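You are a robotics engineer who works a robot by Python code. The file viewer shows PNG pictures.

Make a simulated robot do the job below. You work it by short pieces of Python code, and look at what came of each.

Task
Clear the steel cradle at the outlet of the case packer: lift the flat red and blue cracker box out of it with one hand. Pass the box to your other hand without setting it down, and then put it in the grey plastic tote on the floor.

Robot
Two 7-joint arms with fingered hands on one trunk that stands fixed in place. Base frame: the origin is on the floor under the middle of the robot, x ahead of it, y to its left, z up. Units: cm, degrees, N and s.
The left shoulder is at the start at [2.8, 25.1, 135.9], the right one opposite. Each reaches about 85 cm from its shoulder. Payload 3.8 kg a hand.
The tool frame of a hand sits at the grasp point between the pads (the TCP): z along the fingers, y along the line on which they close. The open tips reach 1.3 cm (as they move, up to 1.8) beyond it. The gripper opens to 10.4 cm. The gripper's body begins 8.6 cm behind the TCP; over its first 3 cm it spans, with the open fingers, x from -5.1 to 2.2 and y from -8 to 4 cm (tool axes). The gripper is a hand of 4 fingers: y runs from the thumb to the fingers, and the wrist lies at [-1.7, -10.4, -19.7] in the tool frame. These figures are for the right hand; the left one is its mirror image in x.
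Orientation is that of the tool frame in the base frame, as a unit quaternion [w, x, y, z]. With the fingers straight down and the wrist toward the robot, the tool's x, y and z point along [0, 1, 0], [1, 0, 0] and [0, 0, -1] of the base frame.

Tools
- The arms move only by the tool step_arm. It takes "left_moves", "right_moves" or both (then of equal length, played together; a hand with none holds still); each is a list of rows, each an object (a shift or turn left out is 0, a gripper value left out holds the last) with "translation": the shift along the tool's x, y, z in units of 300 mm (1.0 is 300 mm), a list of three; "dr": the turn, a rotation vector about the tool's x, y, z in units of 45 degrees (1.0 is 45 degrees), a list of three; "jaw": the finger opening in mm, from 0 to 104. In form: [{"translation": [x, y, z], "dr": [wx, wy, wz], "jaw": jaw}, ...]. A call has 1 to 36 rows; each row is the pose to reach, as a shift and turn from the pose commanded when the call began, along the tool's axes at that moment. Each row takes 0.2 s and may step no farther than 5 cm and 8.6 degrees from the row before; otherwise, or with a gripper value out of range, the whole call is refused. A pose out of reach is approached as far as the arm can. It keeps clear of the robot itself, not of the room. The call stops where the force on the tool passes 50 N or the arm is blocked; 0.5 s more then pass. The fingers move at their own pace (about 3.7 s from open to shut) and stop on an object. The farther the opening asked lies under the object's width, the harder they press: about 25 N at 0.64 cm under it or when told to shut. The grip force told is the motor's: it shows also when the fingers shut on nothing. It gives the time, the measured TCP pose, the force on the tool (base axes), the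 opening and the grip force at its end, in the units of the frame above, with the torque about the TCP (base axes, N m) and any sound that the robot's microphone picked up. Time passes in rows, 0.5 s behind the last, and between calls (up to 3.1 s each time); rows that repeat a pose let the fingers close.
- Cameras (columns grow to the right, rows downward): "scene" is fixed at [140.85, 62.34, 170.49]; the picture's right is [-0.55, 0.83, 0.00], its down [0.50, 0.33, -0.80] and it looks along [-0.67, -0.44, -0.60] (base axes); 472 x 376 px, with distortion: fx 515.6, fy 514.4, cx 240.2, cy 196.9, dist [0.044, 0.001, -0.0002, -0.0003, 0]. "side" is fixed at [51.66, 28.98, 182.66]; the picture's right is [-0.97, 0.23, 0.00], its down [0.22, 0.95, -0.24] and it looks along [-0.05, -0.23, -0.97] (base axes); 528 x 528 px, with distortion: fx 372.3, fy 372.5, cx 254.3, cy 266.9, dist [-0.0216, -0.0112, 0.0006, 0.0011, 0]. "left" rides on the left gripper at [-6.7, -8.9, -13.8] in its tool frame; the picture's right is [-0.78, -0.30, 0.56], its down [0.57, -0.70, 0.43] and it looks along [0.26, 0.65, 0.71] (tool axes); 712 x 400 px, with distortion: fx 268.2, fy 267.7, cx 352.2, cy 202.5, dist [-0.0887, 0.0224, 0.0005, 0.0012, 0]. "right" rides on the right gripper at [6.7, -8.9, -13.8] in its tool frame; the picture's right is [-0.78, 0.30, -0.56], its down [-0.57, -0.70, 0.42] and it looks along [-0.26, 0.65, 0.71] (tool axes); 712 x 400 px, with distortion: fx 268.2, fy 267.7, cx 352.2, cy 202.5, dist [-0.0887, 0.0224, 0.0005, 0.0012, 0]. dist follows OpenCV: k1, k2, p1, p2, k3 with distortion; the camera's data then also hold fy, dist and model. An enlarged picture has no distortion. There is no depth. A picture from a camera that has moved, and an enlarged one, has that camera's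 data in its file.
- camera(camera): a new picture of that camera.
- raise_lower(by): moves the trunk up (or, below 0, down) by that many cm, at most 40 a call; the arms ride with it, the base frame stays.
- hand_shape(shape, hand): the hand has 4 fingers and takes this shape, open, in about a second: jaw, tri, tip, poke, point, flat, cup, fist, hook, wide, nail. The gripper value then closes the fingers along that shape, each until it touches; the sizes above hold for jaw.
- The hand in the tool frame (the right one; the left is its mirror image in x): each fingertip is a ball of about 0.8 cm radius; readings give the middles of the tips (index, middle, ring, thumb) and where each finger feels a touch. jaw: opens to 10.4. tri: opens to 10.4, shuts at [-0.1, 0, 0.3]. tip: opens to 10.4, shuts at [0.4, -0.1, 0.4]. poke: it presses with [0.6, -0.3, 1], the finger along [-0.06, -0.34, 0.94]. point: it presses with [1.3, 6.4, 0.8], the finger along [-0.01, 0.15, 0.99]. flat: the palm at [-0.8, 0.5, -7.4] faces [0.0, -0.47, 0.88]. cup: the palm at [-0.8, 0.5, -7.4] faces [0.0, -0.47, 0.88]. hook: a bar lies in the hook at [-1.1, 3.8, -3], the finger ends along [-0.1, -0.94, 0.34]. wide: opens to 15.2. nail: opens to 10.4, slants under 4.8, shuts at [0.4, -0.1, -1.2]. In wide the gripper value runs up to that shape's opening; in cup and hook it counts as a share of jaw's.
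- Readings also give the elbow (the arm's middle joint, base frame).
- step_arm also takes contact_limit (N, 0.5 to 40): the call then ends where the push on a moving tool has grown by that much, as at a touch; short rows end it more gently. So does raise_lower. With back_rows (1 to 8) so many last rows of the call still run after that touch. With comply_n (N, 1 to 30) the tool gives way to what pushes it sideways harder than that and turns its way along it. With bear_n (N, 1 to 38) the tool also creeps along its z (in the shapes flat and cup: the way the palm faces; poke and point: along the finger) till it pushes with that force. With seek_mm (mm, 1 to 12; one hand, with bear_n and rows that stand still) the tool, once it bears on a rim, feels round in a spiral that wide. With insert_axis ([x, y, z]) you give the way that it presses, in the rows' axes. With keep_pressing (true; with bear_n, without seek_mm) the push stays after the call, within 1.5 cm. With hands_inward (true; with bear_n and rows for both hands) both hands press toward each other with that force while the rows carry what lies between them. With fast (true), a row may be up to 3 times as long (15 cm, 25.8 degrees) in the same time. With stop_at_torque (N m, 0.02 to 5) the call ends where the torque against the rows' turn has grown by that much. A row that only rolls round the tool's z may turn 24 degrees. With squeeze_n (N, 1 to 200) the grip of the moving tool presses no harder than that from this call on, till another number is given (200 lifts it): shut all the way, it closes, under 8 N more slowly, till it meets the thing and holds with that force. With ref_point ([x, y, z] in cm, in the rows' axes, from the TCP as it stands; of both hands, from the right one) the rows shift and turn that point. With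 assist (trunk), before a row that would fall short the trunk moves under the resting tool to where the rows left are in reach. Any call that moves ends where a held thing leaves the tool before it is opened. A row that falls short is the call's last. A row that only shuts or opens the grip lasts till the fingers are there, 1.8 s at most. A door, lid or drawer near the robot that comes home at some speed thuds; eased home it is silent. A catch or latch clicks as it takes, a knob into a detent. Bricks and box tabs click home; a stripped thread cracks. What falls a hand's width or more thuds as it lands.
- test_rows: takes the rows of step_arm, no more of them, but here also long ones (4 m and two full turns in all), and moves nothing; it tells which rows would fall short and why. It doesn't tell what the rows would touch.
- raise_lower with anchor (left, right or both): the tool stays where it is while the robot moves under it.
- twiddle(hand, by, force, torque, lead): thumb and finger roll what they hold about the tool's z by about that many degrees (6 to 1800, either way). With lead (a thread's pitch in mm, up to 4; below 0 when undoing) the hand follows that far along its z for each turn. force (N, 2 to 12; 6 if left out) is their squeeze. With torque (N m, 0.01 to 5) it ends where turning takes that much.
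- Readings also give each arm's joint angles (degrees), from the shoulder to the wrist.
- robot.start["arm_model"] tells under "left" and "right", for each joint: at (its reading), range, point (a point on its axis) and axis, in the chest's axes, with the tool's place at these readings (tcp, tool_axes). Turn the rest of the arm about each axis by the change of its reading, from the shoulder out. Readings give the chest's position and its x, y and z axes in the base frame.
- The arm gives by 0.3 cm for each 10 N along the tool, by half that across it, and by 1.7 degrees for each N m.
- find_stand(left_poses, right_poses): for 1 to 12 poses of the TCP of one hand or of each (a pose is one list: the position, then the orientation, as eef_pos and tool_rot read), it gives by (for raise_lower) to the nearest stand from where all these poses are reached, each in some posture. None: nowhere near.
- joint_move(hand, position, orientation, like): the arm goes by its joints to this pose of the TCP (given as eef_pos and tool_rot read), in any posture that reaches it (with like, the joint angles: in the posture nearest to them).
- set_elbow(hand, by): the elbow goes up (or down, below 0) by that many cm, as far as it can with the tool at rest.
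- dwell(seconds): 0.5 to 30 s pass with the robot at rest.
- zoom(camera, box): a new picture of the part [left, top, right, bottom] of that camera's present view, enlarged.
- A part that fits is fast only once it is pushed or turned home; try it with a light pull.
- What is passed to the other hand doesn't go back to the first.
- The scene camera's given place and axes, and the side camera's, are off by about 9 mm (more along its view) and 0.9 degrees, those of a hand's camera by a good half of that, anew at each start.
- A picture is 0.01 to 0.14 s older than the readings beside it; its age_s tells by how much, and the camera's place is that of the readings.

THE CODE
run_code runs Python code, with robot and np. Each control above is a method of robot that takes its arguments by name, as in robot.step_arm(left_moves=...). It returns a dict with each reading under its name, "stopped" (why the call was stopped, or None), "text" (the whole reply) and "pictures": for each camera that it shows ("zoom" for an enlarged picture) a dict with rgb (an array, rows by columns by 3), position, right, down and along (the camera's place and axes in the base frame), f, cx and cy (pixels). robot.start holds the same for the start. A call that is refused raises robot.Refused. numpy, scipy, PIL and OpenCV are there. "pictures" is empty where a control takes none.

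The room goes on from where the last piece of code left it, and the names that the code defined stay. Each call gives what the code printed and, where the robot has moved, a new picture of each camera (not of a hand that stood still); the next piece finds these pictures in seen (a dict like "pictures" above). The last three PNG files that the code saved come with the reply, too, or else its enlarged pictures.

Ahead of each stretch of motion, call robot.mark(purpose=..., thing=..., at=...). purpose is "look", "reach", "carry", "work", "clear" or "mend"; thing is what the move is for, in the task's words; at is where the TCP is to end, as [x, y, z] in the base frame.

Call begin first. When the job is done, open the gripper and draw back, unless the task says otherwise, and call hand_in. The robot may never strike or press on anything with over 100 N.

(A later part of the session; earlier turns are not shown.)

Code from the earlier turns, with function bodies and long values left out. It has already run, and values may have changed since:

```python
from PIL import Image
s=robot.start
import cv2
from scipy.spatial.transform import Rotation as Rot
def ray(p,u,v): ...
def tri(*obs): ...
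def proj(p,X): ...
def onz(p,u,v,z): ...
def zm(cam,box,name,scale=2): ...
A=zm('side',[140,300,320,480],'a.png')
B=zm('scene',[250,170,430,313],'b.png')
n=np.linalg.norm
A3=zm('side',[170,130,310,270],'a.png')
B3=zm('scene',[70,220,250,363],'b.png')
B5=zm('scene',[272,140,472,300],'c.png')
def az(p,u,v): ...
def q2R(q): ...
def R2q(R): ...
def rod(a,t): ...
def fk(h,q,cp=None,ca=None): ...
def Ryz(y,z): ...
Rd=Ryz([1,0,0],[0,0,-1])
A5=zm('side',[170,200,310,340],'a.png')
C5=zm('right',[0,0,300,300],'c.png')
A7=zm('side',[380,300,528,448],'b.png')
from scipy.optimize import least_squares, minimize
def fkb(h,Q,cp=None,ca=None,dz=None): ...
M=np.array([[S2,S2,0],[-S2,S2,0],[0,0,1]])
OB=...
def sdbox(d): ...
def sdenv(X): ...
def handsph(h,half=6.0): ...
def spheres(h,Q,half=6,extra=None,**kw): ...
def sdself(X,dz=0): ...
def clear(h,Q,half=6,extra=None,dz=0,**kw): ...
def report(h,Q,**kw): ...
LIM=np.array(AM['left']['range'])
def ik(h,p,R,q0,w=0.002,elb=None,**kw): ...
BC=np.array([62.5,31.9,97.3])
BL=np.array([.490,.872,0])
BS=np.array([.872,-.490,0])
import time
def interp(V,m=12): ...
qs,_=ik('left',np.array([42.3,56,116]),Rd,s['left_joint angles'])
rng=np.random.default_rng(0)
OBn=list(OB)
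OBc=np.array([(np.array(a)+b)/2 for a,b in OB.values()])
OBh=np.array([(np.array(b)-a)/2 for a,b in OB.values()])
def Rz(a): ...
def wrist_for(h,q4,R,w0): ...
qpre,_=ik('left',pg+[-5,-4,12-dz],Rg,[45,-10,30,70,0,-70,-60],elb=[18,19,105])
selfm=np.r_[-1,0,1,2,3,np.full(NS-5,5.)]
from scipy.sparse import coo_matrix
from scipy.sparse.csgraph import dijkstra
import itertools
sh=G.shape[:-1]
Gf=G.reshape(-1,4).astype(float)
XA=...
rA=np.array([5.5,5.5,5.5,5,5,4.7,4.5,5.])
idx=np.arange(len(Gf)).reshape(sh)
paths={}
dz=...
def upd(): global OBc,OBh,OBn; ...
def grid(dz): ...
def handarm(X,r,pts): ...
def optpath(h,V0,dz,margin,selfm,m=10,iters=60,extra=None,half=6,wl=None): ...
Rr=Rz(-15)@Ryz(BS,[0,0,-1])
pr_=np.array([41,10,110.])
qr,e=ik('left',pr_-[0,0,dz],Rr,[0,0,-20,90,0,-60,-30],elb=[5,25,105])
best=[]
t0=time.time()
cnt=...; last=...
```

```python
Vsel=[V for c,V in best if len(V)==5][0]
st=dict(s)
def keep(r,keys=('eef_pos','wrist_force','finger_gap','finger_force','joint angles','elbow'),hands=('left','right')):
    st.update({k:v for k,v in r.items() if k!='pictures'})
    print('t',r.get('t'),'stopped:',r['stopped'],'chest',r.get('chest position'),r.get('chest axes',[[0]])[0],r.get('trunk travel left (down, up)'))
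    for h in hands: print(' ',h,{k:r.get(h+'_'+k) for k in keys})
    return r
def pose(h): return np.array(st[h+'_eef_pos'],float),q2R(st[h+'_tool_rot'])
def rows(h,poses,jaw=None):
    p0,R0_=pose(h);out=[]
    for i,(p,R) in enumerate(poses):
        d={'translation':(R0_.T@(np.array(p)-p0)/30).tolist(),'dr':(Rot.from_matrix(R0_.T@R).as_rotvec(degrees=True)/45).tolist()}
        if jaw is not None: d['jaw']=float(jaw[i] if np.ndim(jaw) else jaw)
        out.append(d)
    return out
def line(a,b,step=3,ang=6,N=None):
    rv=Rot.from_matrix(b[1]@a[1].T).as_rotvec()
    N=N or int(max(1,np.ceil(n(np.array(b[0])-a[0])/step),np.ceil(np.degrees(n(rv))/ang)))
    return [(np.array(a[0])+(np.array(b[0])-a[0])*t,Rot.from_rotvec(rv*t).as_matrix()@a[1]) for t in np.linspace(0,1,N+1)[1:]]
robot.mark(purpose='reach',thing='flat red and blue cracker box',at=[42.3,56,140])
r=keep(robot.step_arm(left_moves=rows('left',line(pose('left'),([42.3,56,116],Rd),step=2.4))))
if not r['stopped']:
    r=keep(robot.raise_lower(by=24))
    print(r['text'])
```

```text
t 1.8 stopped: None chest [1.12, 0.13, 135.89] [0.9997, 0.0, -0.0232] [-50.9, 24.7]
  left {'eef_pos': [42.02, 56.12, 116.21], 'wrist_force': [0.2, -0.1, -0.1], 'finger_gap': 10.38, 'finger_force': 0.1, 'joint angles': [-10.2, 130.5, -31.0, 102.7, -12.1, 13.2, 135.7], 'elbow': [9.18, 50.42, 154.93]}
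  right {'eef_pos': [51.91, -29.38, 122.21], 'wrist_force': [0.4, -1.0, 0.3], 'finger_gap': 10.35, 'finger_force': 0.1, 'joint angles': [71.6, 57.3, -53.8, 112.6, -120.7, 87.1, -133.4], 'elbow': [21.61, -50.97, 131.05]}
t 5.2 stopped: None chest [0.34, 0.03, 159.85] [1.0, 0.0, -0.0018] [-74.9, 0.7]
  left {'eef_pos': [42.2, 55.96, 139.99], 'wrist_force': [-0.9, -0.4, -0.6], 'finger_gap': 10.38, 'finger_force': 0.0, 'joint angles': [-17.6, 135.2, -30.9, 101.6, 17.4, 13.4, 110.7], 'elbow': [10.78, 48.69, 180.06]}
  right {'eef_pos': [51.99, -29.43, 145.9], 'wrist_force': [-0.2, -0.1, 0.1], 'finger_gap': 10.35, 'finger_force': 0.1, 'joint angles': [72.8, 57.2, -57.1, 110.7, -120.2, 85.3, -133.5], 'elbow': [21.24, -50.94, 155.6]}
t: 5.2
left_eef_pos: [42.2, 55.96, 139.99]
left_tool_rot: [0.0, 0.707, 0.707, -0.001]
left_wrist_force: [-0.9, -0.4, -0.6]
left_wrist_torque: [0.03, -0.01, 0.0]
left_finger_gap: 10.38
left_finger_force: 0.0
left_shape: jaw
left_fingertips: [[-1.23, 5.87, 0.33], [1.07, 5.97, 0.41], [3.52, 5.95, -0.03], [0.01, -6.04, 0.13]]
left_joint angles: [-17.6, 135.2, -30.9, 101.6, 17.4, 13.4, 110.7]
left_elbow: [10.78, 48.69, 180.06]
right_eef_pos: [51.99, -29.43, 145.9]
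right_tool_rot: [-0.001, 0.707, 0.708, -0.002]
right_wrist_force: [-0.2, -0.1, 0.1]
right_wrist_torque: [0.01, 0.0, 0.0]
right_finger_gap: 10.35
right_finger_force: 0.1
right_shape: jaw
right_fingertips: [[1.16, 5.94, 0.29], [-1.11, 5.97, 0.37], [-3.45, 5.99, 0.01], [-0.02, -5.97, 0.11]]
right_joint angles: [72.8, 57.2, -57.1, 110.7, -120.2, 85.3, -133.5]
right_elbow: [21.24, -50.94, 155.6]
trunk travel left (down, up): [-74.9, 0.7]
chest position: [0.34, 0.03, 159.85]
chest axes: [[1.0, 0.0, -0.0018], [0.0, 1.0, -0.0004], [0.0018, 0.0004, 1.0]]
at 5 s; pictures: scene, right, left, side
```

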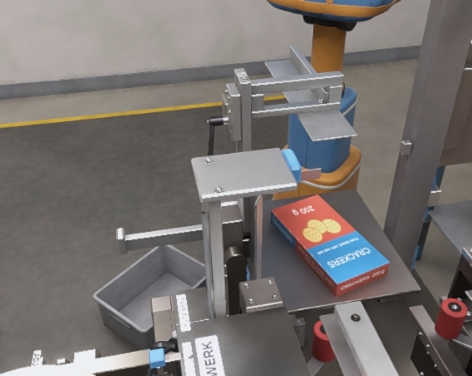

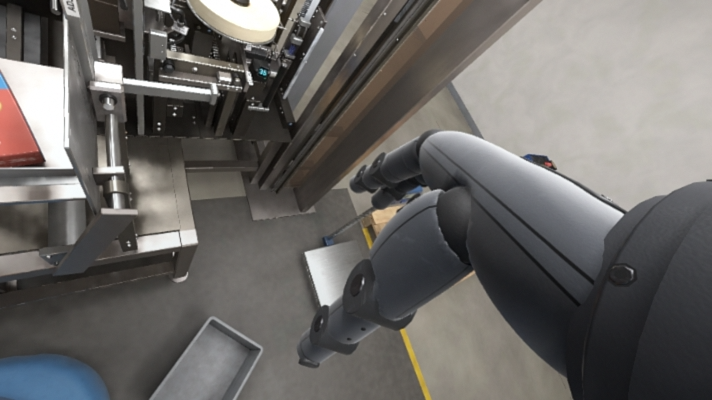

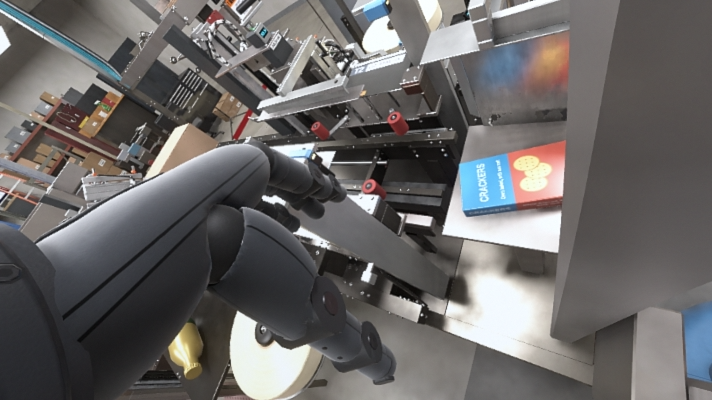

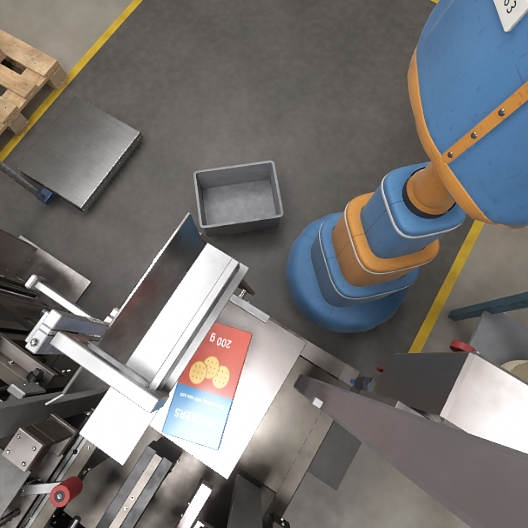

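```python
S1=dict(seen)
L1=zm('left',[420,110,600,260],'a.png')
R1=zm('right',[0,40,200,240],'b.png')
B8=zm('scene',[402,0,472,170],'c.png')
CP=np.array(st['chest position'],float)-[0,0,24];CA=np.array(st['chest axes'],float)
def sdself(X,dz=0):
    c=sdbox(np.abs(X-[0,0,40+dz/2])-[7,7,38+dz/2])-5
    X=X.copy();X[...,2]-=dz
    a=sdbox(np.abs(X-[0.5,0,122])-[8,12,18])-5
    b=n(X-[4,0,163],axis=-1)-14
    return np.stack([a,b,c],-1)
qr,e=ik('left',pr_-[0,0,dz],Rr,[0,0,-20,90,0,-60,-30],elb=[5,25,105])
V0=Vsel.copy();V0[0]=st['left_joint angles'];V0[-1]=qr
V,c=optpath('left',V0,dz,6.5,selfm,m=12,iters=80)
print(c);print(V.round(0));p,R,pts=fkb('left',V,dz=dz);print(np.c_[p,pts[:,3],pts[:,5]].round(1));print(report('left',interp(V,20),dz=dz))
X,r_,p,R,pts=spheres('left',interp(V,20),dz=dz);print((sdself(X,dz).min(-1)-r_).min(0).round(1),handarm(X,r_,pts).min())
print(np.c_[p,R[:,:,2],R[:,:,1]][::5].round(1))
```

```text
27.326329077087035
[[ -18.  135.  -31.  102.   17.   13.  111.]
 [  12.  139.  -97.  111.   27.   87.   37.]
 [ -19.   94. -101.  136.   49.   97.  -12.]
 [ -25.   41.  -63.   94.   68.   64.  -29.]
 [   1.    1.  -12.   98.   21.  -68.  -34.]]
[[ 41.9  55.8 140.3  11.   48.8 179.9  31.4  57.5 159.9]
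 [  8.8  48.4 145.8  -3.   48.4 181.8  -1.3  65.  156.9]
 [  8.4  27.9 138.5   1.3  57.4 159.5 -10.5  39.7 138.5]
 [ 16.9  17.1 107.4  -7.7  44.2 135.7  -3.2  24.7 113.4]
 [ 41.   10.  110.    5.6  24.9 127.7  34.7  18.5 129.7]]
({'post': (2.5, 0, 16), 'ctrl': (5.6, 50, 4), 'estop': (4.9, 78, 5), 'btn': (4.8, 51, 4), 'strut': (5.7, 80, 24), 'bench': (5.3, 53, 3)}, 'self', array([ 2.4, 19.1,  4.7]))
[ 2.5  2.5  2.5  2.4  2.9  4.   4.3  4.6  5.5  7.6  7.9  9.3  6.9 10.1
  5.7  9.2  4.5  7.   6.8  5.3  4.7  4.8  5.   9.6  9.6] 4.025208897911283
[[ 4.190e+01  5.580e+01  1.403e+02  0.000e+00 -0.000e+00 -1.000e+00
   1.000e+00 -0.000e+00  0.000e+00]
 [ 3.120e+01  5.640e+01  1.390e+02 -1.000e-01 -1.000e-01 -1.000e+00
   1.000e+00 -2.000e-01 -1.000e-01]
 [ 2.160e+01  5.490e+01  1.397e+02 -2.000e-01 -2.000e-01 -1.000e+00
   9.000e-01 -4.000e-01 -1.000e-01]
 [ 1.410e+01  5.190e+01  1.421e+02 -1.000e-01 -4.000e-01 -9.000e-01
   8.000e-01 -5.000e-01  2.000e-01]
 [ 8.800e+00  4.840e+01  1.458e+02  2.000e-01 -5.000e-01 -8.000e-01
   7.000e-01 -5.000e-01  5.000e-01]
 [ 9.400e+00  4.220e+01  1.421e+02  3.000e-01 -7.000e-01 -7.000e-01
   7.000e-01 -4.000e-01  6.000e-01]
 [ 9.200e+00  3.640e+01  1.399e+02  4.000e-01 -8.000e-01 -5.000e-01
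   7.000e-01 -2.000e-01  7.000e-01]
 [ 8.800e+00  3.150e+01  1.390e+02  5.000e-01 -8.000e-01 -4.000e-01
   7.000e-01  0.000e+00  7.000e-01]
 [ 8.400e+00  2.790e+01  1.385e+02  6.000e-01 -7.000e-01 -4.000e-01
   7.000e-01  2.000e-01  7.000e-01]
 [ 8.700e+00  2.500e+01  1.302e+02  6.000e-01 -6.000e-01 -5.000e-01
   7.000e-01  1.000e-01  7.000e-01]
 [ 1.080e+01  2.190e+01  1.222e+02  6.000e-01 -6.000e-01 -5.000e-01
   7.000e-01  1.000e-01  7.000e-01]
 [ 1.390e+01  1.910e+01  1.146e+02  7.000e-01 -5.000e-01 -6.000e-01
   7.000e-01  0.000e+00  7.000e-01]
 [ 1.690e+01  1.710e+01  1.074e+02  6.000e-01 -3.000e-01 -7.000e-01
   7.000e-01  1.000e-01  7.000e-01]
 [ 2.600e+01  7.300e+00  1.078e+02  5.000e-01 -5.000e-01 -7.000e-01
   7.000e-01 -2.000e-01  7.000e-01]
 [ 3.370e+01  3.300e+00  1.083e+02  4.000e-01 -4.000e-01 -8.000e-01
   7.000e-01 -5.000e-01  6.000e-01]
 [ 3.940e+01  5.000e+00  1.087e+02  3.000e-01 -2.000e-01 -9.000e-01
   7.000e-01 -7.000e-01  3.000e-01]
 [ 4.100e+01  1.000e+01  1.100e+02  0.000e+00  0.000e+00 -1.000e+00
   7.000e-01 -7.000e-01  0.000e+00]]
at 5 s; pictures: a.png, b.png, c.png
```

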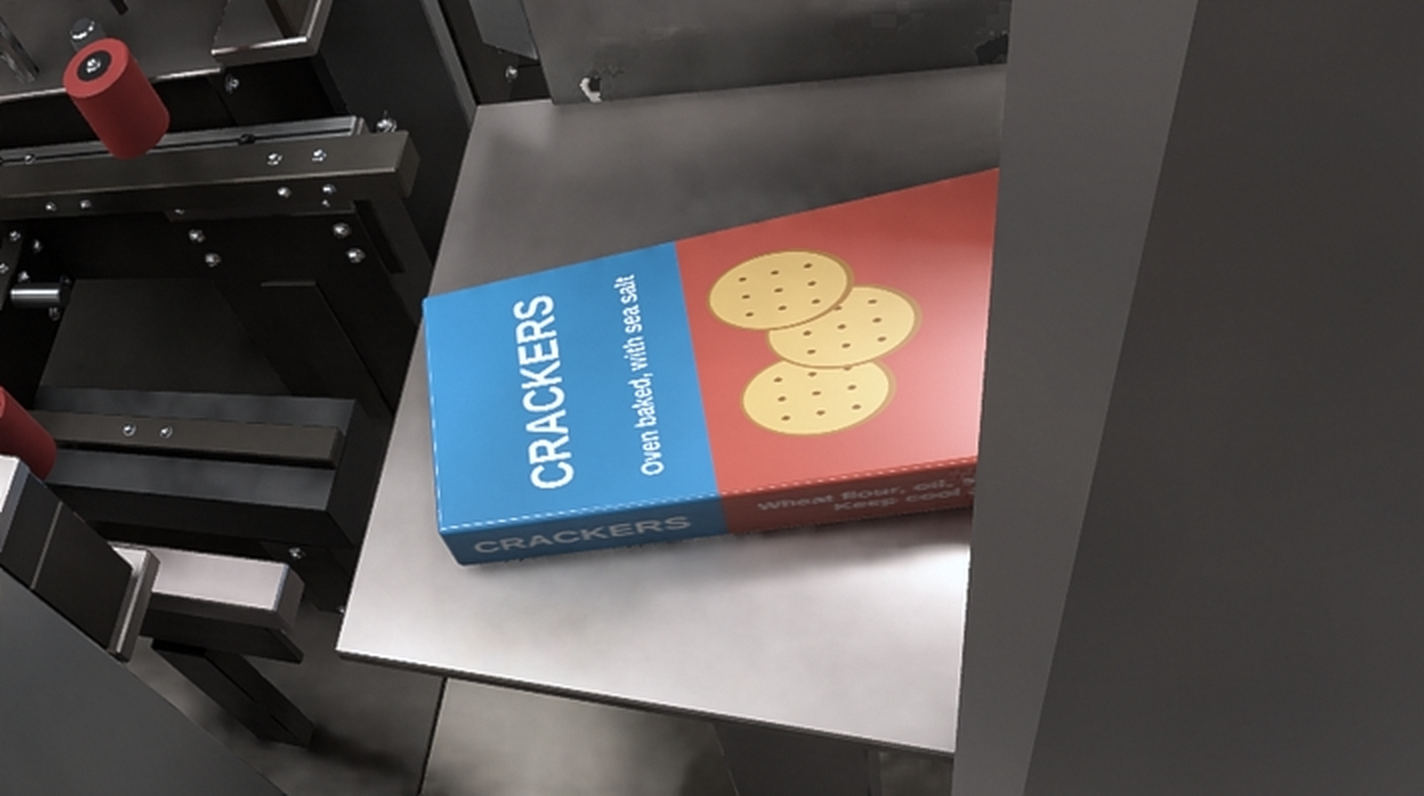

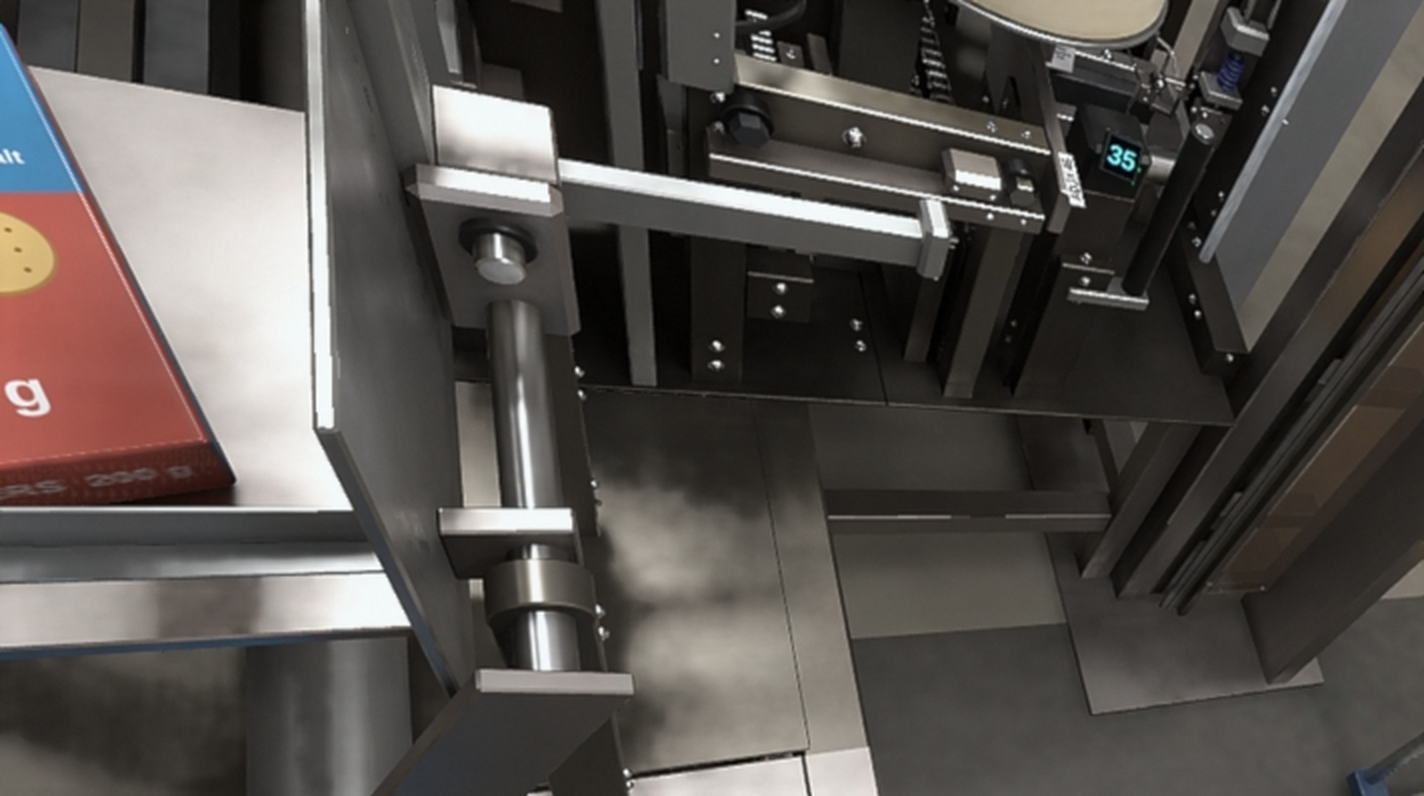

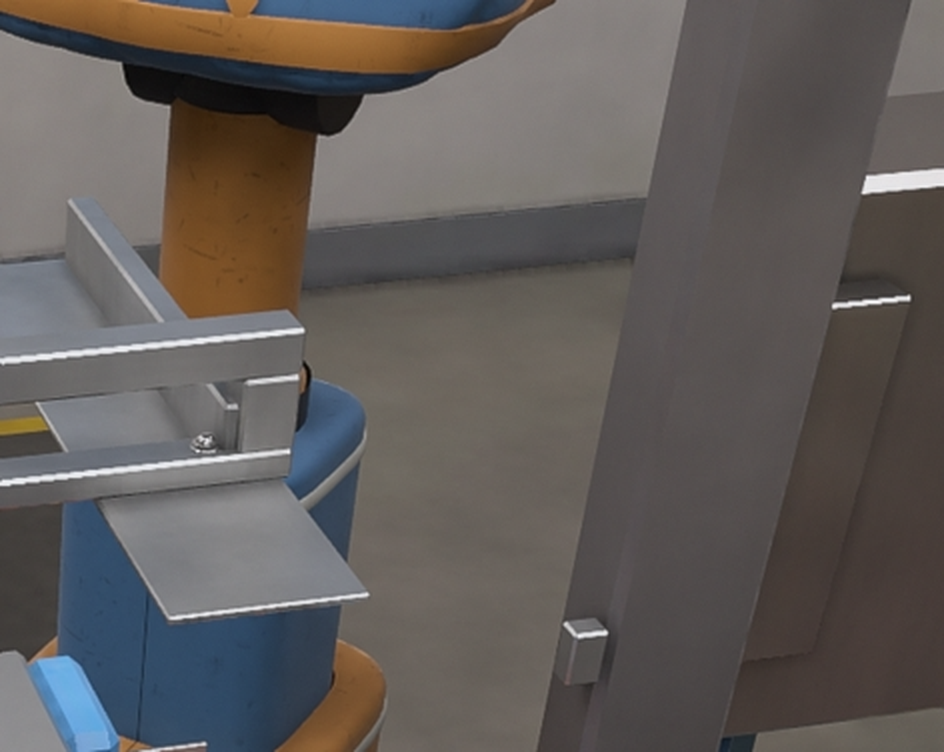

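```python
np.set_printoptions(suppress=True,linewidth=160)
print('blue_L',tri((A,462,877),(B,731,484),(L1,439,531)),onz(L1,439,531,99.1))
print('blue_R',tri((A,132,771),(B,458,598),(L1,423,298)),onz(L1,423,298,99.1))
print('mid_R',tri((A,226,481),(B,301,417),(L1,675,241),(R1,82,193)),tri((L1,675,241),(R1,82,193)))
print('red_R',tri((B,112,213),(R1,208,438)))
print('wall corner',tri((A5,145,95),(R1,325,430)),'strut outer',tri((R1,633,690),(C5,400,385)))
def follow(h,poses,q,dz=0,**kw):
    out=[]
    for p,R in poses:
        q,e=ik(h,np.array(p)-[0,0,dz],R,q,**kw);out.append(q)
        if e>0.3: print('short',len(out),round(e,1))
    return np.array(out)
p,R,_=fkb('left',V,dz=dz)
path=line(pose('left'),(p[1],R[1]),N=14)
path=[(pp+np.array([0,1.5,4.5])*np.sin(np.pi*(i+1)/14),RR) for i,(pp,RR) in enumerate(path)]
Q=follow('left',path,st['left_joint angles'],dz);print(Q.round(0));print(report('left',Q,dz=dz))
print(robot.test_rows(left_moves=rows('left',path))['text'])
```

```text
blue_L (array([62.78, 46.16, 98.43]), [0.7, 0.42, 0.87]) [61.93 46.95 99.1 ]
blue_R (array([73.73, 40.04, 98.21]), [0.74, 0.48, 0.96]) [72.48 41.05 99.1 ]
mid_R (array([68.86, 30.57, 97.82]), [0.41, 1.01, 1.08, 0.99]) (array([69.81, 31.03, 95.91]), [0.34, 0.34])
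red_R (array([61.69, 17.26, 98.35]), [0.74, 0.74])
wall corner (array([ 57.42,   1.55, 119.82]), [0.07, 0.07]) strut outer (array([61.56, -4.  , 98.48]), [0.04, 0.04])
[[-10. 133. -36. 104.  16.  17. 107.]
 [ -2. 133. -42. 106.  15.  21. 104.]
 [  6. 133. -48. 107.  14.  26. 101.]
 [ 12. 134. -53. 109.  14.  30.  97.]
 [ 18. 135. -59. 110.  14.  36.  94.]
 [ 23. 136. -63. 110.  14.  41.  91.]
 [ 27. 137. -68. 111.  14.  46.  88.]
 [ 31. 138. -72. 111.  13.  51.  85.]
 [ 34. 139. -77. 111.  12.  56.  81.]
 [ 37. 140. -81. 111.  12.  61.  78.]
 [ 40. 141. -85. 111.  11.  66.  75.]
 [ 42. 142. -90. 111.   9.  70.  72.]
 [ 44. 142. -94. 111.   8.  75.  68.]
 [ 46. 143. -98. 111.   6.  79.  65.]]
({'post': (4.6, 4, 22), 'bench': (-1.8, 13, 4)}, 'self', array([10.3, 19.7, 54.1]))
every row is in reach
left fingertips at the last pose, as now bent (base frame): [[12.1, 44.4, 148.7], [13.7, 45.9, 148.1], [15.3, 47.7, 147.8], [4.4, 51.5, 142.9]]
at 5 s; pictures: scene, side
```

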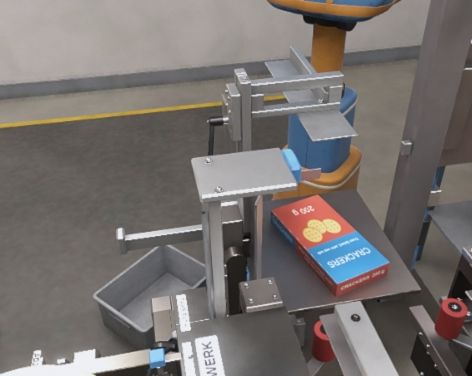

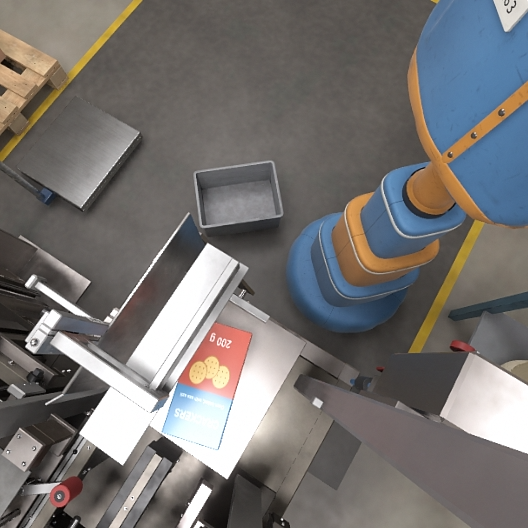

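```python
robot.mark(purpose='reach',thing='flat red and blue cracker box',at=path[9][0].round(1).tolist())
r=keep(robot.step_arm(left_moves=rows('left',path[:10])),hands=('left',))
V0=V.copy();V0[0]=st['left_joint angles']
for Vi in (V0,np.array([V0[0],(V0[1]+2*V0[2])/3,V0[3],V0[4]])):
    V2,c=optpath('left',Vi,dz,6.5,selfm,m=12,iters=80)
    print(c);print(V2.round(0));p,R,pts=fkb('left',V2,dz=dz);print(np.c_[p,pts[:,3],pts[:,5]].round(1));print(report('left',interp(V2,20),dz=dz))
```

```text
t 7.7 stopped: None chest [0.07, 0.13, 159.9] [1.0, -0.0001, -0.0003] [-74.9, 0.7]
  left {'eef_pos': [18.26, 51.83, 147.84], 'wrist_force': [0.3, -0.3, 0.0], 'finger_gap': 10.38, 'finger_force': 0.1, 'joint angles': [38.4, 140.9, -81.3, 111.7, 11.1, 61.1, 78.7], 'elbow': [-12.28, 47.94, 178.4]}
31.519943133537915
[[ 38. 141. -81. 112.  11.  61.  79.]
 [-48. 139. -63. 136.  30.  82.  -0.]
 [-22.  89. -96. 136.  60.  87. -48.]
 [-23.  37. -60.  90.  75.  58. -22.]
 [  1.   1. -12.  98.  21. -68. -34.]]
[[ 18.1  51.7 147.9 -12.1  47.6 178.4   6.5  64.5 162. ]
 [  4.6  29.5 140.9  19.6  48.3 174.    5.9  50.7 147.5]
 [  8.8  27.4 131.1   0.3  57.2 156.6 -10.3  37.3 136.9]
 [ 18.8  16.8 104.   -7.4  42.4 134.3  -0.9  23.6 112. ]
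 [ 41.   10.  110.    5.6  24.9 127.7  34.7  18.5 129.7]]
({'ctrl': (6.0, 48, 4), 'estop': (5.0, 78, 5), 'btn': (5.0, 49, 4), 'strut': (5.7, 80, 24), 'bench': (2.3, 0, 3)}, 'self', array([ 2.4, 18.7,  4.7]))
40.9966225529603
[[ 38. 141. -81. 112.  11.  61.  79.]
 [-38. 110. -86. 136.  41.  99.  -1.]
 [-21.  40. -62.  96.  63.  58. -25.]
 [  1.   1. -12.  98.  21. -68. -34.]]
[[ 18.1  51.7 147.9 -12.1  47.6 178.4   6.5  64.5 162. ]
 [  6.3  29.4 142.3   7.1  56.4 166.1  -8.9  45.8 143.2]
 [ 19.9  12.8 110.3  -6.4  43.5 134.7   0.4  22.9 114.2]
 [ 41.   10.  110.    5.6  24.9 127.7  34.7  18.5 129.7]]
({'ctrl': (5.4, 32, 4), 'estop': (4.9, 57, 5), 'btn': (4.6, 32, 4), 'strut': (5.7, 60, 24), 'bench': (2.3, 0, 3)}, 'self', array([ 2.4, 20. ,  5. ]))
at 8 s; pictures: scene, left, side
```

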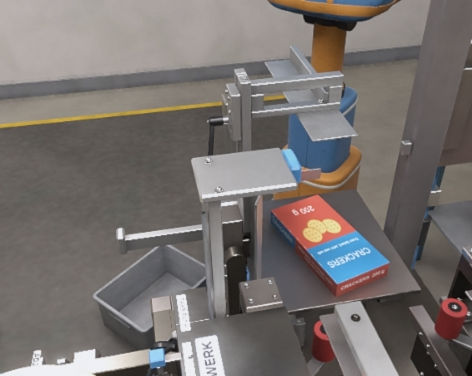

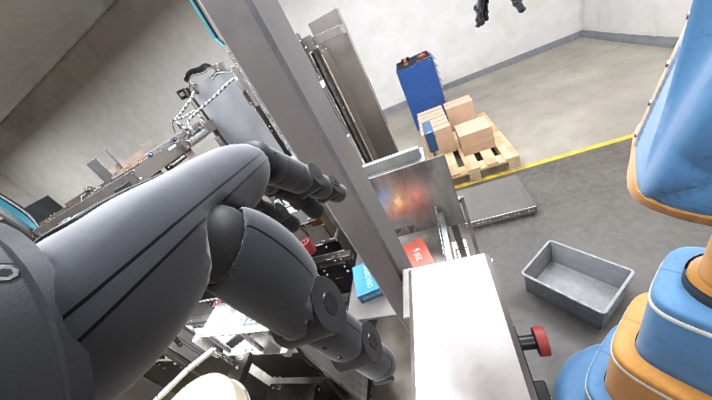

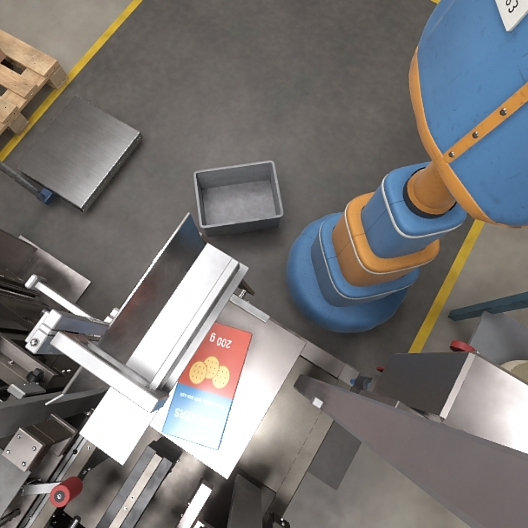

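```python
L2=seen['left'];S2_=dict(seen)
x,e=tri((L2,541,341),(A7,575,325));print('estop',x,M@x,e)
x,e=tri((L2,485,254),(A7,667,385));print('top SW corner',x,M@x,e)
x,e=tri((L2,411,269),(A7,461,832));print('top NE corner',x,M@x,e)
for uv in [(530,399),(549,399),(545,380)]: print(uv,[(M@onz(L2,*uv,z)).round(1) for z in (132.5,125,118)])
L2z=zm('left',[400,230,700,400],'a.png')
```

```text
estop [ 14.95  36.15 114.26] [ 36.13315652  14.99066376 114.26      ] [0.64, 0.64]
top SW corner [ 21.61  35.99 129.43] [ 40.7293506   10.16819551 129.43      ] [0.36, 0.36]
top NE corner [ 28.58  43.1  129.5 ] [ 50.68541408  10.26719046 129.5       ] [0.39, 0.39]
(530, 399) [array([ 41.2,  27.7, 132.5]), array([ 40.9,  25.5, 125. ]), array([ 40.7,  23.4, 118. ])]
(549, 399) [array([ 40. ,  27.7, 132.5]), array([ 39.3,  25.5, 125. ]), array([ 38.7,  23.5, 118. ])]
(545, 380) [array([ 39.8,  26.5, 132.5]), array([ 39.1,  23.9, 125. ]), array([ 38.4,  21.5, 118. ])]
at 8 s; pictures: a.png
```

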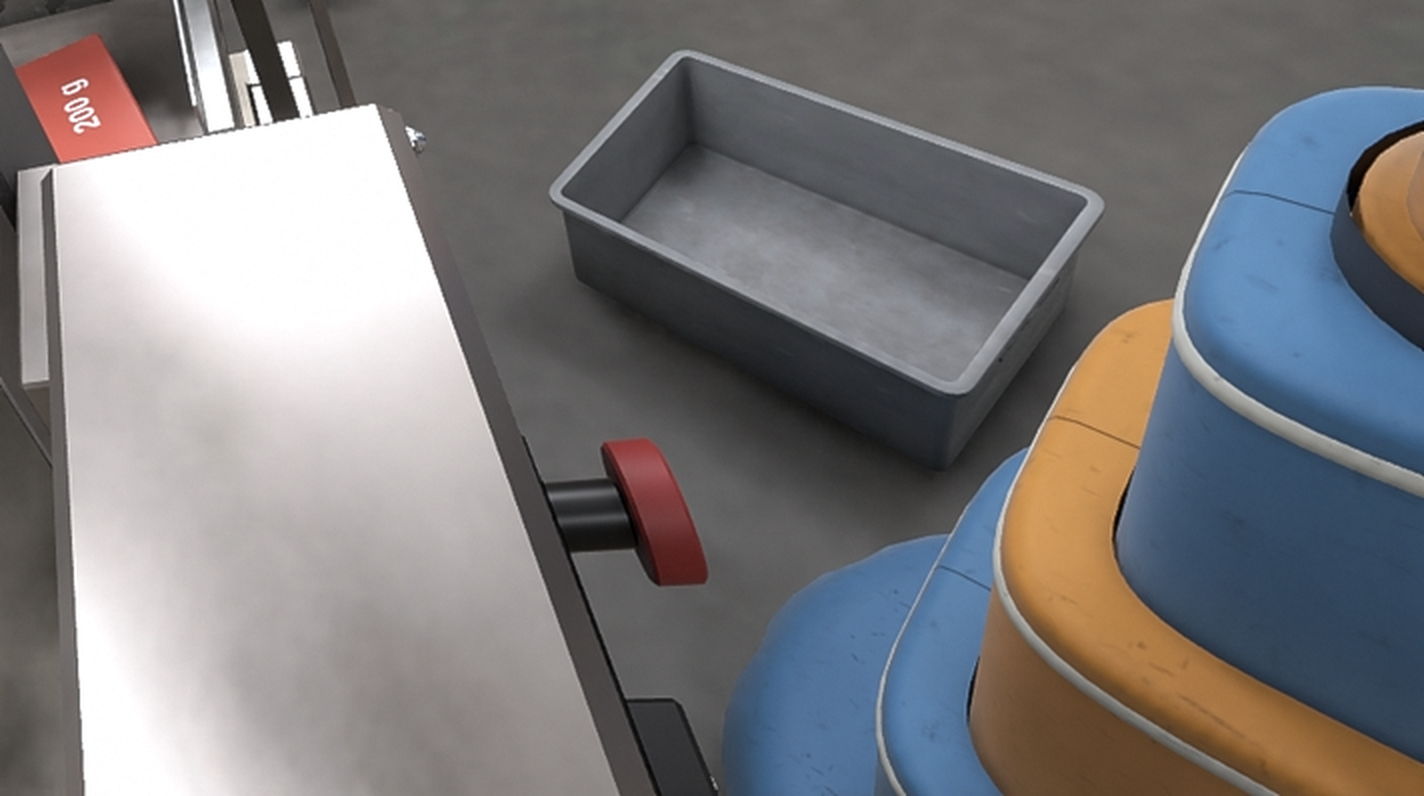

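```python
OB['estop']=([35,11,109],[41,19,120]);OB['ctrl']=([40,8.3,99],[51,42,132]);OB['btn']=([38,19,102],[41,42,129]);upd()
OB['bench']=([-12,51,0],[30,130,170]);upd()
CP=np.array(st['chest position'],float)-[0,0,24];CA=np.array(st['chest axes'],float)
for k,(a,b,c) in {'far_R':((186,318),(683,53),(122,400)),'far_L':((236,735),(553,196),(388,594)),'near_L':((850,642),(957,392),None),'near_R':((777,238),(1098,200),None)}.items():
    print(k,tri((A3,*a),(L2z,*b)),tri((A3,*a),(L2z,*b),(B3,*c)) if c else '')
qr,e=ik('left',pr_-[0,0,dz],Rr,[0,0,-20,90,0,-60,-30],elb=[5,23.5,105])
res=[]
for i in range(10):
    Vi=V2.copy();Vi[-1]=qr
    if i: Vi[1:-1]+=rng.normal(0,1,(2,7))*[8,10,8,3,20,15,25]
    res.append(optpath('left',Vi,dz,6.5,selfm,m=14,iters=60)[::-1])
res.sort(key=lambda a:a[0]);print([round(float(a[0]),1) for a in res])
V3=res[0][1]
print(V3.round(0));p,R,pts=fkb('left',V3,dz=dz);print(np.c_[p,pts[:,3],pts[:,5]].round(1));print(report('left',interp(V3,20),dz=dz))
X,r_,p,R,pts=spheres('left',interp(V3,20),dz=dz);print((sdself(X,dz).min(-1)-r_).min(0).round(1),handarm(X,r_,pts).min())
print(np.c_[p,pts[:,3],pts[:,5]][::3].round(0))
```

```text
far_R (array([ 60.91, -64.48,  13.74]), [0.99, 0.99]) (array([ 59.2 , -59.89,  20.65]), [1.65, 1.62, 0.7])
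far_L (array([ 63.19, -35.42,  13.59]), [0.68, 0.68]) (array([ 61.4 , -32.12,  20.34]), [1.55, 1.34, 0.69])
near_L (array([ 23.81, -32.  ,  15.05]), [0.81, 0.81]) 
near_R (array([ 21.66, -60.6 ,  15.08]), [0.95, 0.95]) 
[30.6, 30.6, 30.6, 30.6, 30.6, 30.6, 30.6, 30.6, 30.6, 30.6]
[[  38.  141.  -81.  112.   11.   61.   79.]
 [ -19.  102. -105.  136.   48.   99.   -8.]
 [ -28.   40.  -60.   95.   64.   65.  -27.]
 [   1.   -2.  -10.   98.   20.  -69.  -37.]]
[[ 17.9  51.8 148.  -12.3  47.7 178.4   6.2  64.6 162.1]
 [  7.2  30.9 140.    2.4  57.2 164.2 -11.4  43.1 141.7]
 [ 16.6  16.9 109.2  -9.3  43.9 136.   -3.9  24.5 113.9]
 [ 41.   10.  110.    5.3  23.5 127.8  34.7  18.5 129.7]]
({'ctrl': (5.7, 31, 4), 'estop': (5.0, 53, 5), 'btn': (5.7, 33, 4), 'strut': (5.7, 60, 24), 'bench': (4.2, 0, 4)}, 'self', array([ 1. , 20.1,  4.9]))
[ 2.1  1.8  1.4  1.   1.9  3.4  4.   4.4  5.3  7.2  7.9  9.6  7.  10.   5.7  9.2  4.9  7.4  7.3  5.7  4.9  4.8  5.   9.6  9.7] 3.6476787211857262
[[ 18.  52. 148. -12.  48. 178.   6.  65. 162.]
 [ 16.  46. 144.  -8.  50. 178.   7.  63. 156.]
 [ 14.  41. 142.  -5.  52. 177.   6.  60. 150.]
 [ 12.  37. 141.  -2.  54. 175.   4.  57. 146.]
 [ 10.  34. 141.   1.  55. 172.   0.  54. 143.]
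 [  9.  32. 141.   2.  56. 169.  -4.  50. 141.]
 [  8.  31. 141.   3.  57. 166.  -9.  46. 141.]
 [  7.  30. 138.   2.  57. 162. -11.  43. 140.]
 [  7.  28. 133.   0.  57. 157. -11.  42. 135.]
 [  8.  26. 128.  -1.  56. 152. -10.  39. 130.]
 [  9.  23. 124.  -3.  55. 148.  -9.  36. 125.]
 [ 11.  21. 119.  -5.  52. 144.  -7.  33. 121.]
 [ 14.  19. 115.  -7.  49. 140.  -6.  29. 118.]
 [ 16.  17. 111.  -9.  45. 137.  -4.  26. 115.]
 [ 21.  13. 109.  -8.  42. 134.   1.  22. 114.]
 [ 26.   8. 109.  -7.  39. 132.   9.  20. 115.]
 [ 31.   5. 109.  -5.  36. 130.  15.  19. 117.]
 [ 36.   4. 109.  -2.  33. 129.  22.  18. 119.]
 [ 39.   5. 109.   0.  30. 128.  27.  17. 123.]
 [ 41.   7. 109.   3.  27. 128.  31.  18. 126.]
 [ 41.  10. 110.   5.  24. 128.  35.  19. 130.]]
at 8 s; pictures: none, as the robot has not moved
```

```python
def jm(h,q,dz):
    p,R,_=fkb(h,q,dz=dz)
    return keep(robot.joint_move(hand=h,position=p[0].tolist(),orientation=R2q(R[0]),like=[float(x) for x in q]),hands=(h,))
robot.mark(purpose='reach',thing='flat red and blue cracker box',at=pr_.tolist())
for q in V3[1:]:
    r=jm('left',q,dz)
    err=np.abs(np.array(st['left_joint angles'])-q).max();print('err',err)
    if r['stopped'] or err>5 or abs(st['chest position'][2]-159.9)>1: print(r['text']);break
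```

```text
t 10.2 stopped: None chest [0.19, 0.05, 159.91] [1.0, 0.0, -0.0006] [-74.9, 0.7]
  left {'eef_pos': [7.24, 30.94, 140.08], 'wrist_force': [-1.0, 0.6, 0.3], 'finger_gap': 10.38, 'finger_force': 0.0, 'joint angles': [-19.3, 102.0, -105.3, 135.6, 47.5, 100.2, -8.4], 'elbow': [2.43, 57.0, 164.21]}
err 0.7377206305501147
t 13.8 stopped: None chest [0.18, -0.01, 159.85] [1.0, 0.0, -0.0006] [-74.9, 0.7]
  left {'eef_pos': [16.57, 16.91, 109.14], 'wrist_force': [-0.1, -0.3, 0.1], 'finger_gap': 10.38, 'finger_force': 0.1, 'joint angles': [-29.5, 39.8, -58.0, 94.6, 61.8, 64.1, -26.2], 'elbow': [-9.71, 43.9, 136.24]}
err 1.828248420092386
t 17.3 stopped: None chest [0.4, -0.11, 159.75] [1.0, 0.0, -0.0017] [-74.9, 0.7]
  left {'eef_pos': [40.91, 9.9, 109.81], 'wrist_force': [0.9, -0.1, -0.1], 'finger_gap': 10.38, 'finger_force': 0.0, 'joint angles': [4.6, 12.8, -24.6, 99.2, 25.8, -62.7, -20.6], 'elbow': [7.39, 30.71, 128.53]}
err 16.573916888619173
t: 17.3
left_eef_pos: [40.91, 9.9, 109.81]
left_tool_rot: [-0.001, 0.922, 0.387, 0.003]
left_wrist_force: [0.9, -0.1, -0.1]
left_wrist_torque: [0.02, 0.0, 0.02]
left_finger_gap: 10.38
left_finger_force: 0.0
left_shape: jaw
left_fingertips: [[-1.23, 5.87, 0.33], [1.07, 5.97, 0.41], [3.52, 5.95, -0.03], [0.01, -6.04, 0.13]]
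left_joint angles: [4.6, 12.8, -24.6, 99.2, 25.8, -62.7, -20.6]
left_elbow: [7.39, 30.71, 128.53]
right_eef_pos: [51.93, -29.45, 146.14]
right_tool_rot: [-0.001, 0.707, 0.708, -0.001]
right_wrist_force: [-0.2, 0.1, -0.1]
right_wrist_torque: [-0.01, 0.01, 0.01]
right_finger_gap: 10.35
right_finger_force: 0.1
right_shape: jaw
right_fingertips: [[1.16, 5.94, 0.29], [-1.11, 5.97, 0.37], [-3.45, 5.99, 0.01], [-0.02, -5.97, 0.11]]
right_joint angles: [72.9, 57.1, -57.1, 110.7, -120.1, 85.4, -133.5]
right_elbow: [21.25, -50.89, 155.7]
trunk travel left (down, up): [-74.9, 0.7]
chest position: [0.4, -0.11, 159.75]
chest axes: [[1.0, 0.0, -0.0017], [0.0, 1.0, 0.0007], [0.0017, -0.0007, 1.0]]
at 17 s; pictures: scene, left, side
```

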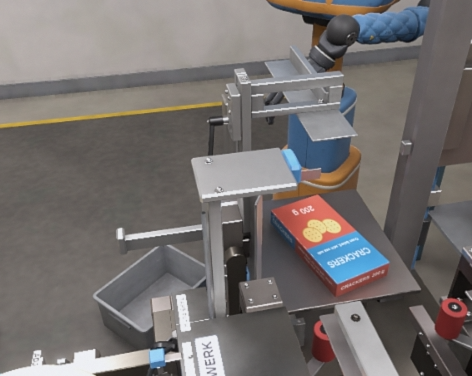

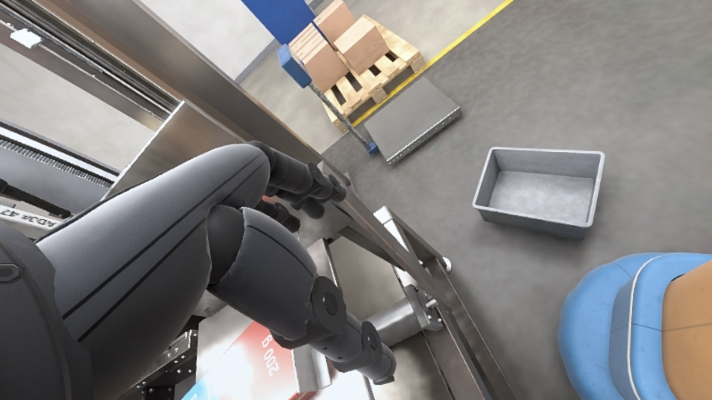

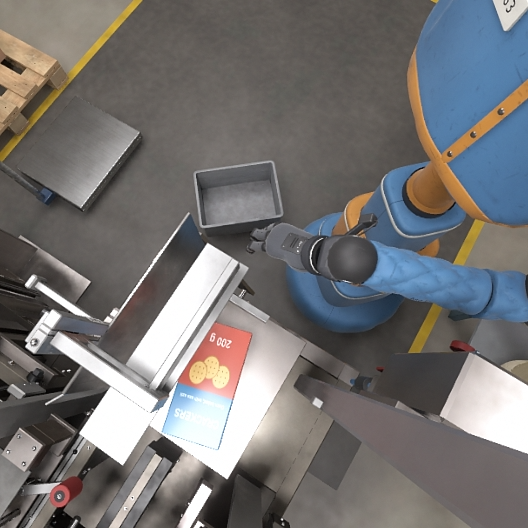

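```python
S3=dict(seen)
CP=np.array(st['chest position'],float)-[0,0,24];CA=np.array(st['chest axes'],float)
A9=zm('side',[240,150,528,438],'a.png')
def overlay(pic,h,q,name,**kw):
    X,r_,p,R,pts=spheres(h,np.array(q,float),**kw);im=pic['rgb'].copy()
    for x,rr in zip(X[0],r_):
        u=proj(pic,x)[0];d=(x-pic['position'])@pic['along']
        if d>1 and abs(u).max()<5000: cv2.circle(im,(int(u[0]),int(u[1])),int(rr*pic['f']/d),(255,255,0),1)
    Image.fromarray(im).save(name)
overlay(A9,'left',st['left_joint angles'],'a.png',dz=24)
B9=zm('scene',[250,0,450,160],'b.png');overlay(B9,'left',st['left_joint angles'],'b.png',dz=24)
for d,tilt in ((4.5,12),(5.5,18),(3.5,20)):
    Rg=Ryz(BS,np.array([0,0,-1])*np.cos(np.radians(tilt))+BL*np.sin(np.radians(tilt)));pg=BC-d*BL
    path=line(pose('left'),(pg+[0,0,11],Rg),N=10)
    Q=follow('left',path,st['left_joint angles'],24);print(d,tilt);print(np.c_[Q,fkb('left',Q,dz=24)[2][:,3]][1::2].round(0));print(report('left',Q,dz=24,half=8.4));print(report('left',Q[-1],dz=13,half=8.4))
print(robot.test_rows(left_moves=rows('left',path))['text'])
```

```text
4.5 12
[[  9.  14. -22.  93.  27. -60. -22.  10.  32. 129.]
 [ 13.  15. -20.  86.  28. -58. -24.  12.  32. 130.]
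 [ 18.  15. -19.  78.  28. -54. -26.  15.  33. 131.]
 [ 24.  15. -18.  68.  29. -50. -28.  17.  33. 132.]
 [ 32.  15. -18.  54.  30. -44. -32.  21.  32. 135.]]
({'post': (0.6, 9, 6), 'ctrl': (-2.0, 9, 3), 'estop': (3.4, 1, 4), 'btn': (2.5, 4, 3), 'mount': (4.0, 9, 4), 'guide': (5.1, 9, 9), 'wall': (6.8, 9, 22), 'strut': (5.1, 2, 22), 'stop': (3.4, 4, 22)}, 'self', array([ 4.6, 26. , 24.3]))
({'post': (0.6, 0, 6), 'blk': (2.5, 0, 6), 'ctrl': (-3.1, 0, 3), 'estop': (-0.9, 0, 3), 'btn': (4.6, 0, 2), 'mount': (2.0, 0, 4), 'wall': (6.8, 0, 22), 'stop': (3.9, 0, 16), 'plate': (0.3, 0, 22)}, 'self', array([ 5. , 26. , 33.1]))
5.5 18
[[  8.  14. -23.  94.  25. -60. -22.   9.  31. 129.]
 [ 12.  14. -21.  88.  24. -57. -23.  12.  32. 130.]
 [ 17.  15. -20.  80.  22. -54. -24.  14.  32. 131.]
 [ 22.  14. -19.  71.  21. -49. -25.  16.  32. 132.]
 [ 28.  14. -19.  60.  19. -43. -26.  19.  32. 133.]]
({'post': (2.3, 9, 6), 'ctrl': (-1.4, 9, 3), 'estop': (3.5, 1, 4), 'btn': (2.9, 5, 3), 'mount': (4.8, 9, 4), 'guide': (4.6, 9, 8), 'wall': (6.5, 9, 22), 'strut': (5.0, 2, 22), 'stop': (3.3, 4, 22)}, 'self', array([ 4.6, 26.2, 24.2]))
({'post': (2.3, 0, 6), 'blk': (4.3, 0, 7), 'ctrl': (-1.6, 0, 3), 'estop': (-2.2, 0, 3), 'btn': (4.8, 0, 2), 'mount': (3.6, 0, 4), 'wall': (6.5, 0, 22), 'stop': (2.7, 0, 16), 'plate': (0.1, 0, 22)}, 'self', array([ 4.8, 26.2, 31.3]))
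3.5 20
[[  9.  14. -23.  94.  25. -60. -22.   9.  32. 129.]
 [ 13.  15. -21.  87.  24. -57. -23.  12.  32. 130.]
 [ 17.  15. -20.  79.  23. -53. -24.  14.  32. 131.]
 [ 23.  15. -19.  69.  21. -48. -26.  17.  32. 132.]
 [ 30.  15. -19.  57.  19. -41. -28.  20.  32. 134.]]
({'post': (1.4, 9, 6), 'ctrl': (-1.8, 9, 3), 'estop': (3.4, 1, 4), 'btn': (2.6, 5, 3), 'mount': (4.3, 9, 4), 'guide': (5.0, 9, 8), 'strut': (5.1, 1, 22), 'stop': (3.3, 4, 22)}, 'self', array([ 4.6, 26.1, 24.3]))
({'post': (1.4, 0, 6), 'blk': (3.4, 0, 6), 'ctrl': (-2.4, 0, 3), 'estop': (-1.6, 0, 3), 'btn': (4.7, 0, 2), 'mount': (2.8, 0, 4), 'stop': (2.3, 0, 16), 'plate': (0.1, 0, 22)}, 'self', array([ 4.9, 26.1, 32.2]))
every row is in reach
left fingertips at the last pose, as now bent (base frame): [[65.5, 25.2, 107.6], [66.6, 27.1, 108.3], [67.7, 28.9, 109.5], [55.6, 31.9, 108.2]]
at 17 s; pictures: scene, side, a.png, b.png
```

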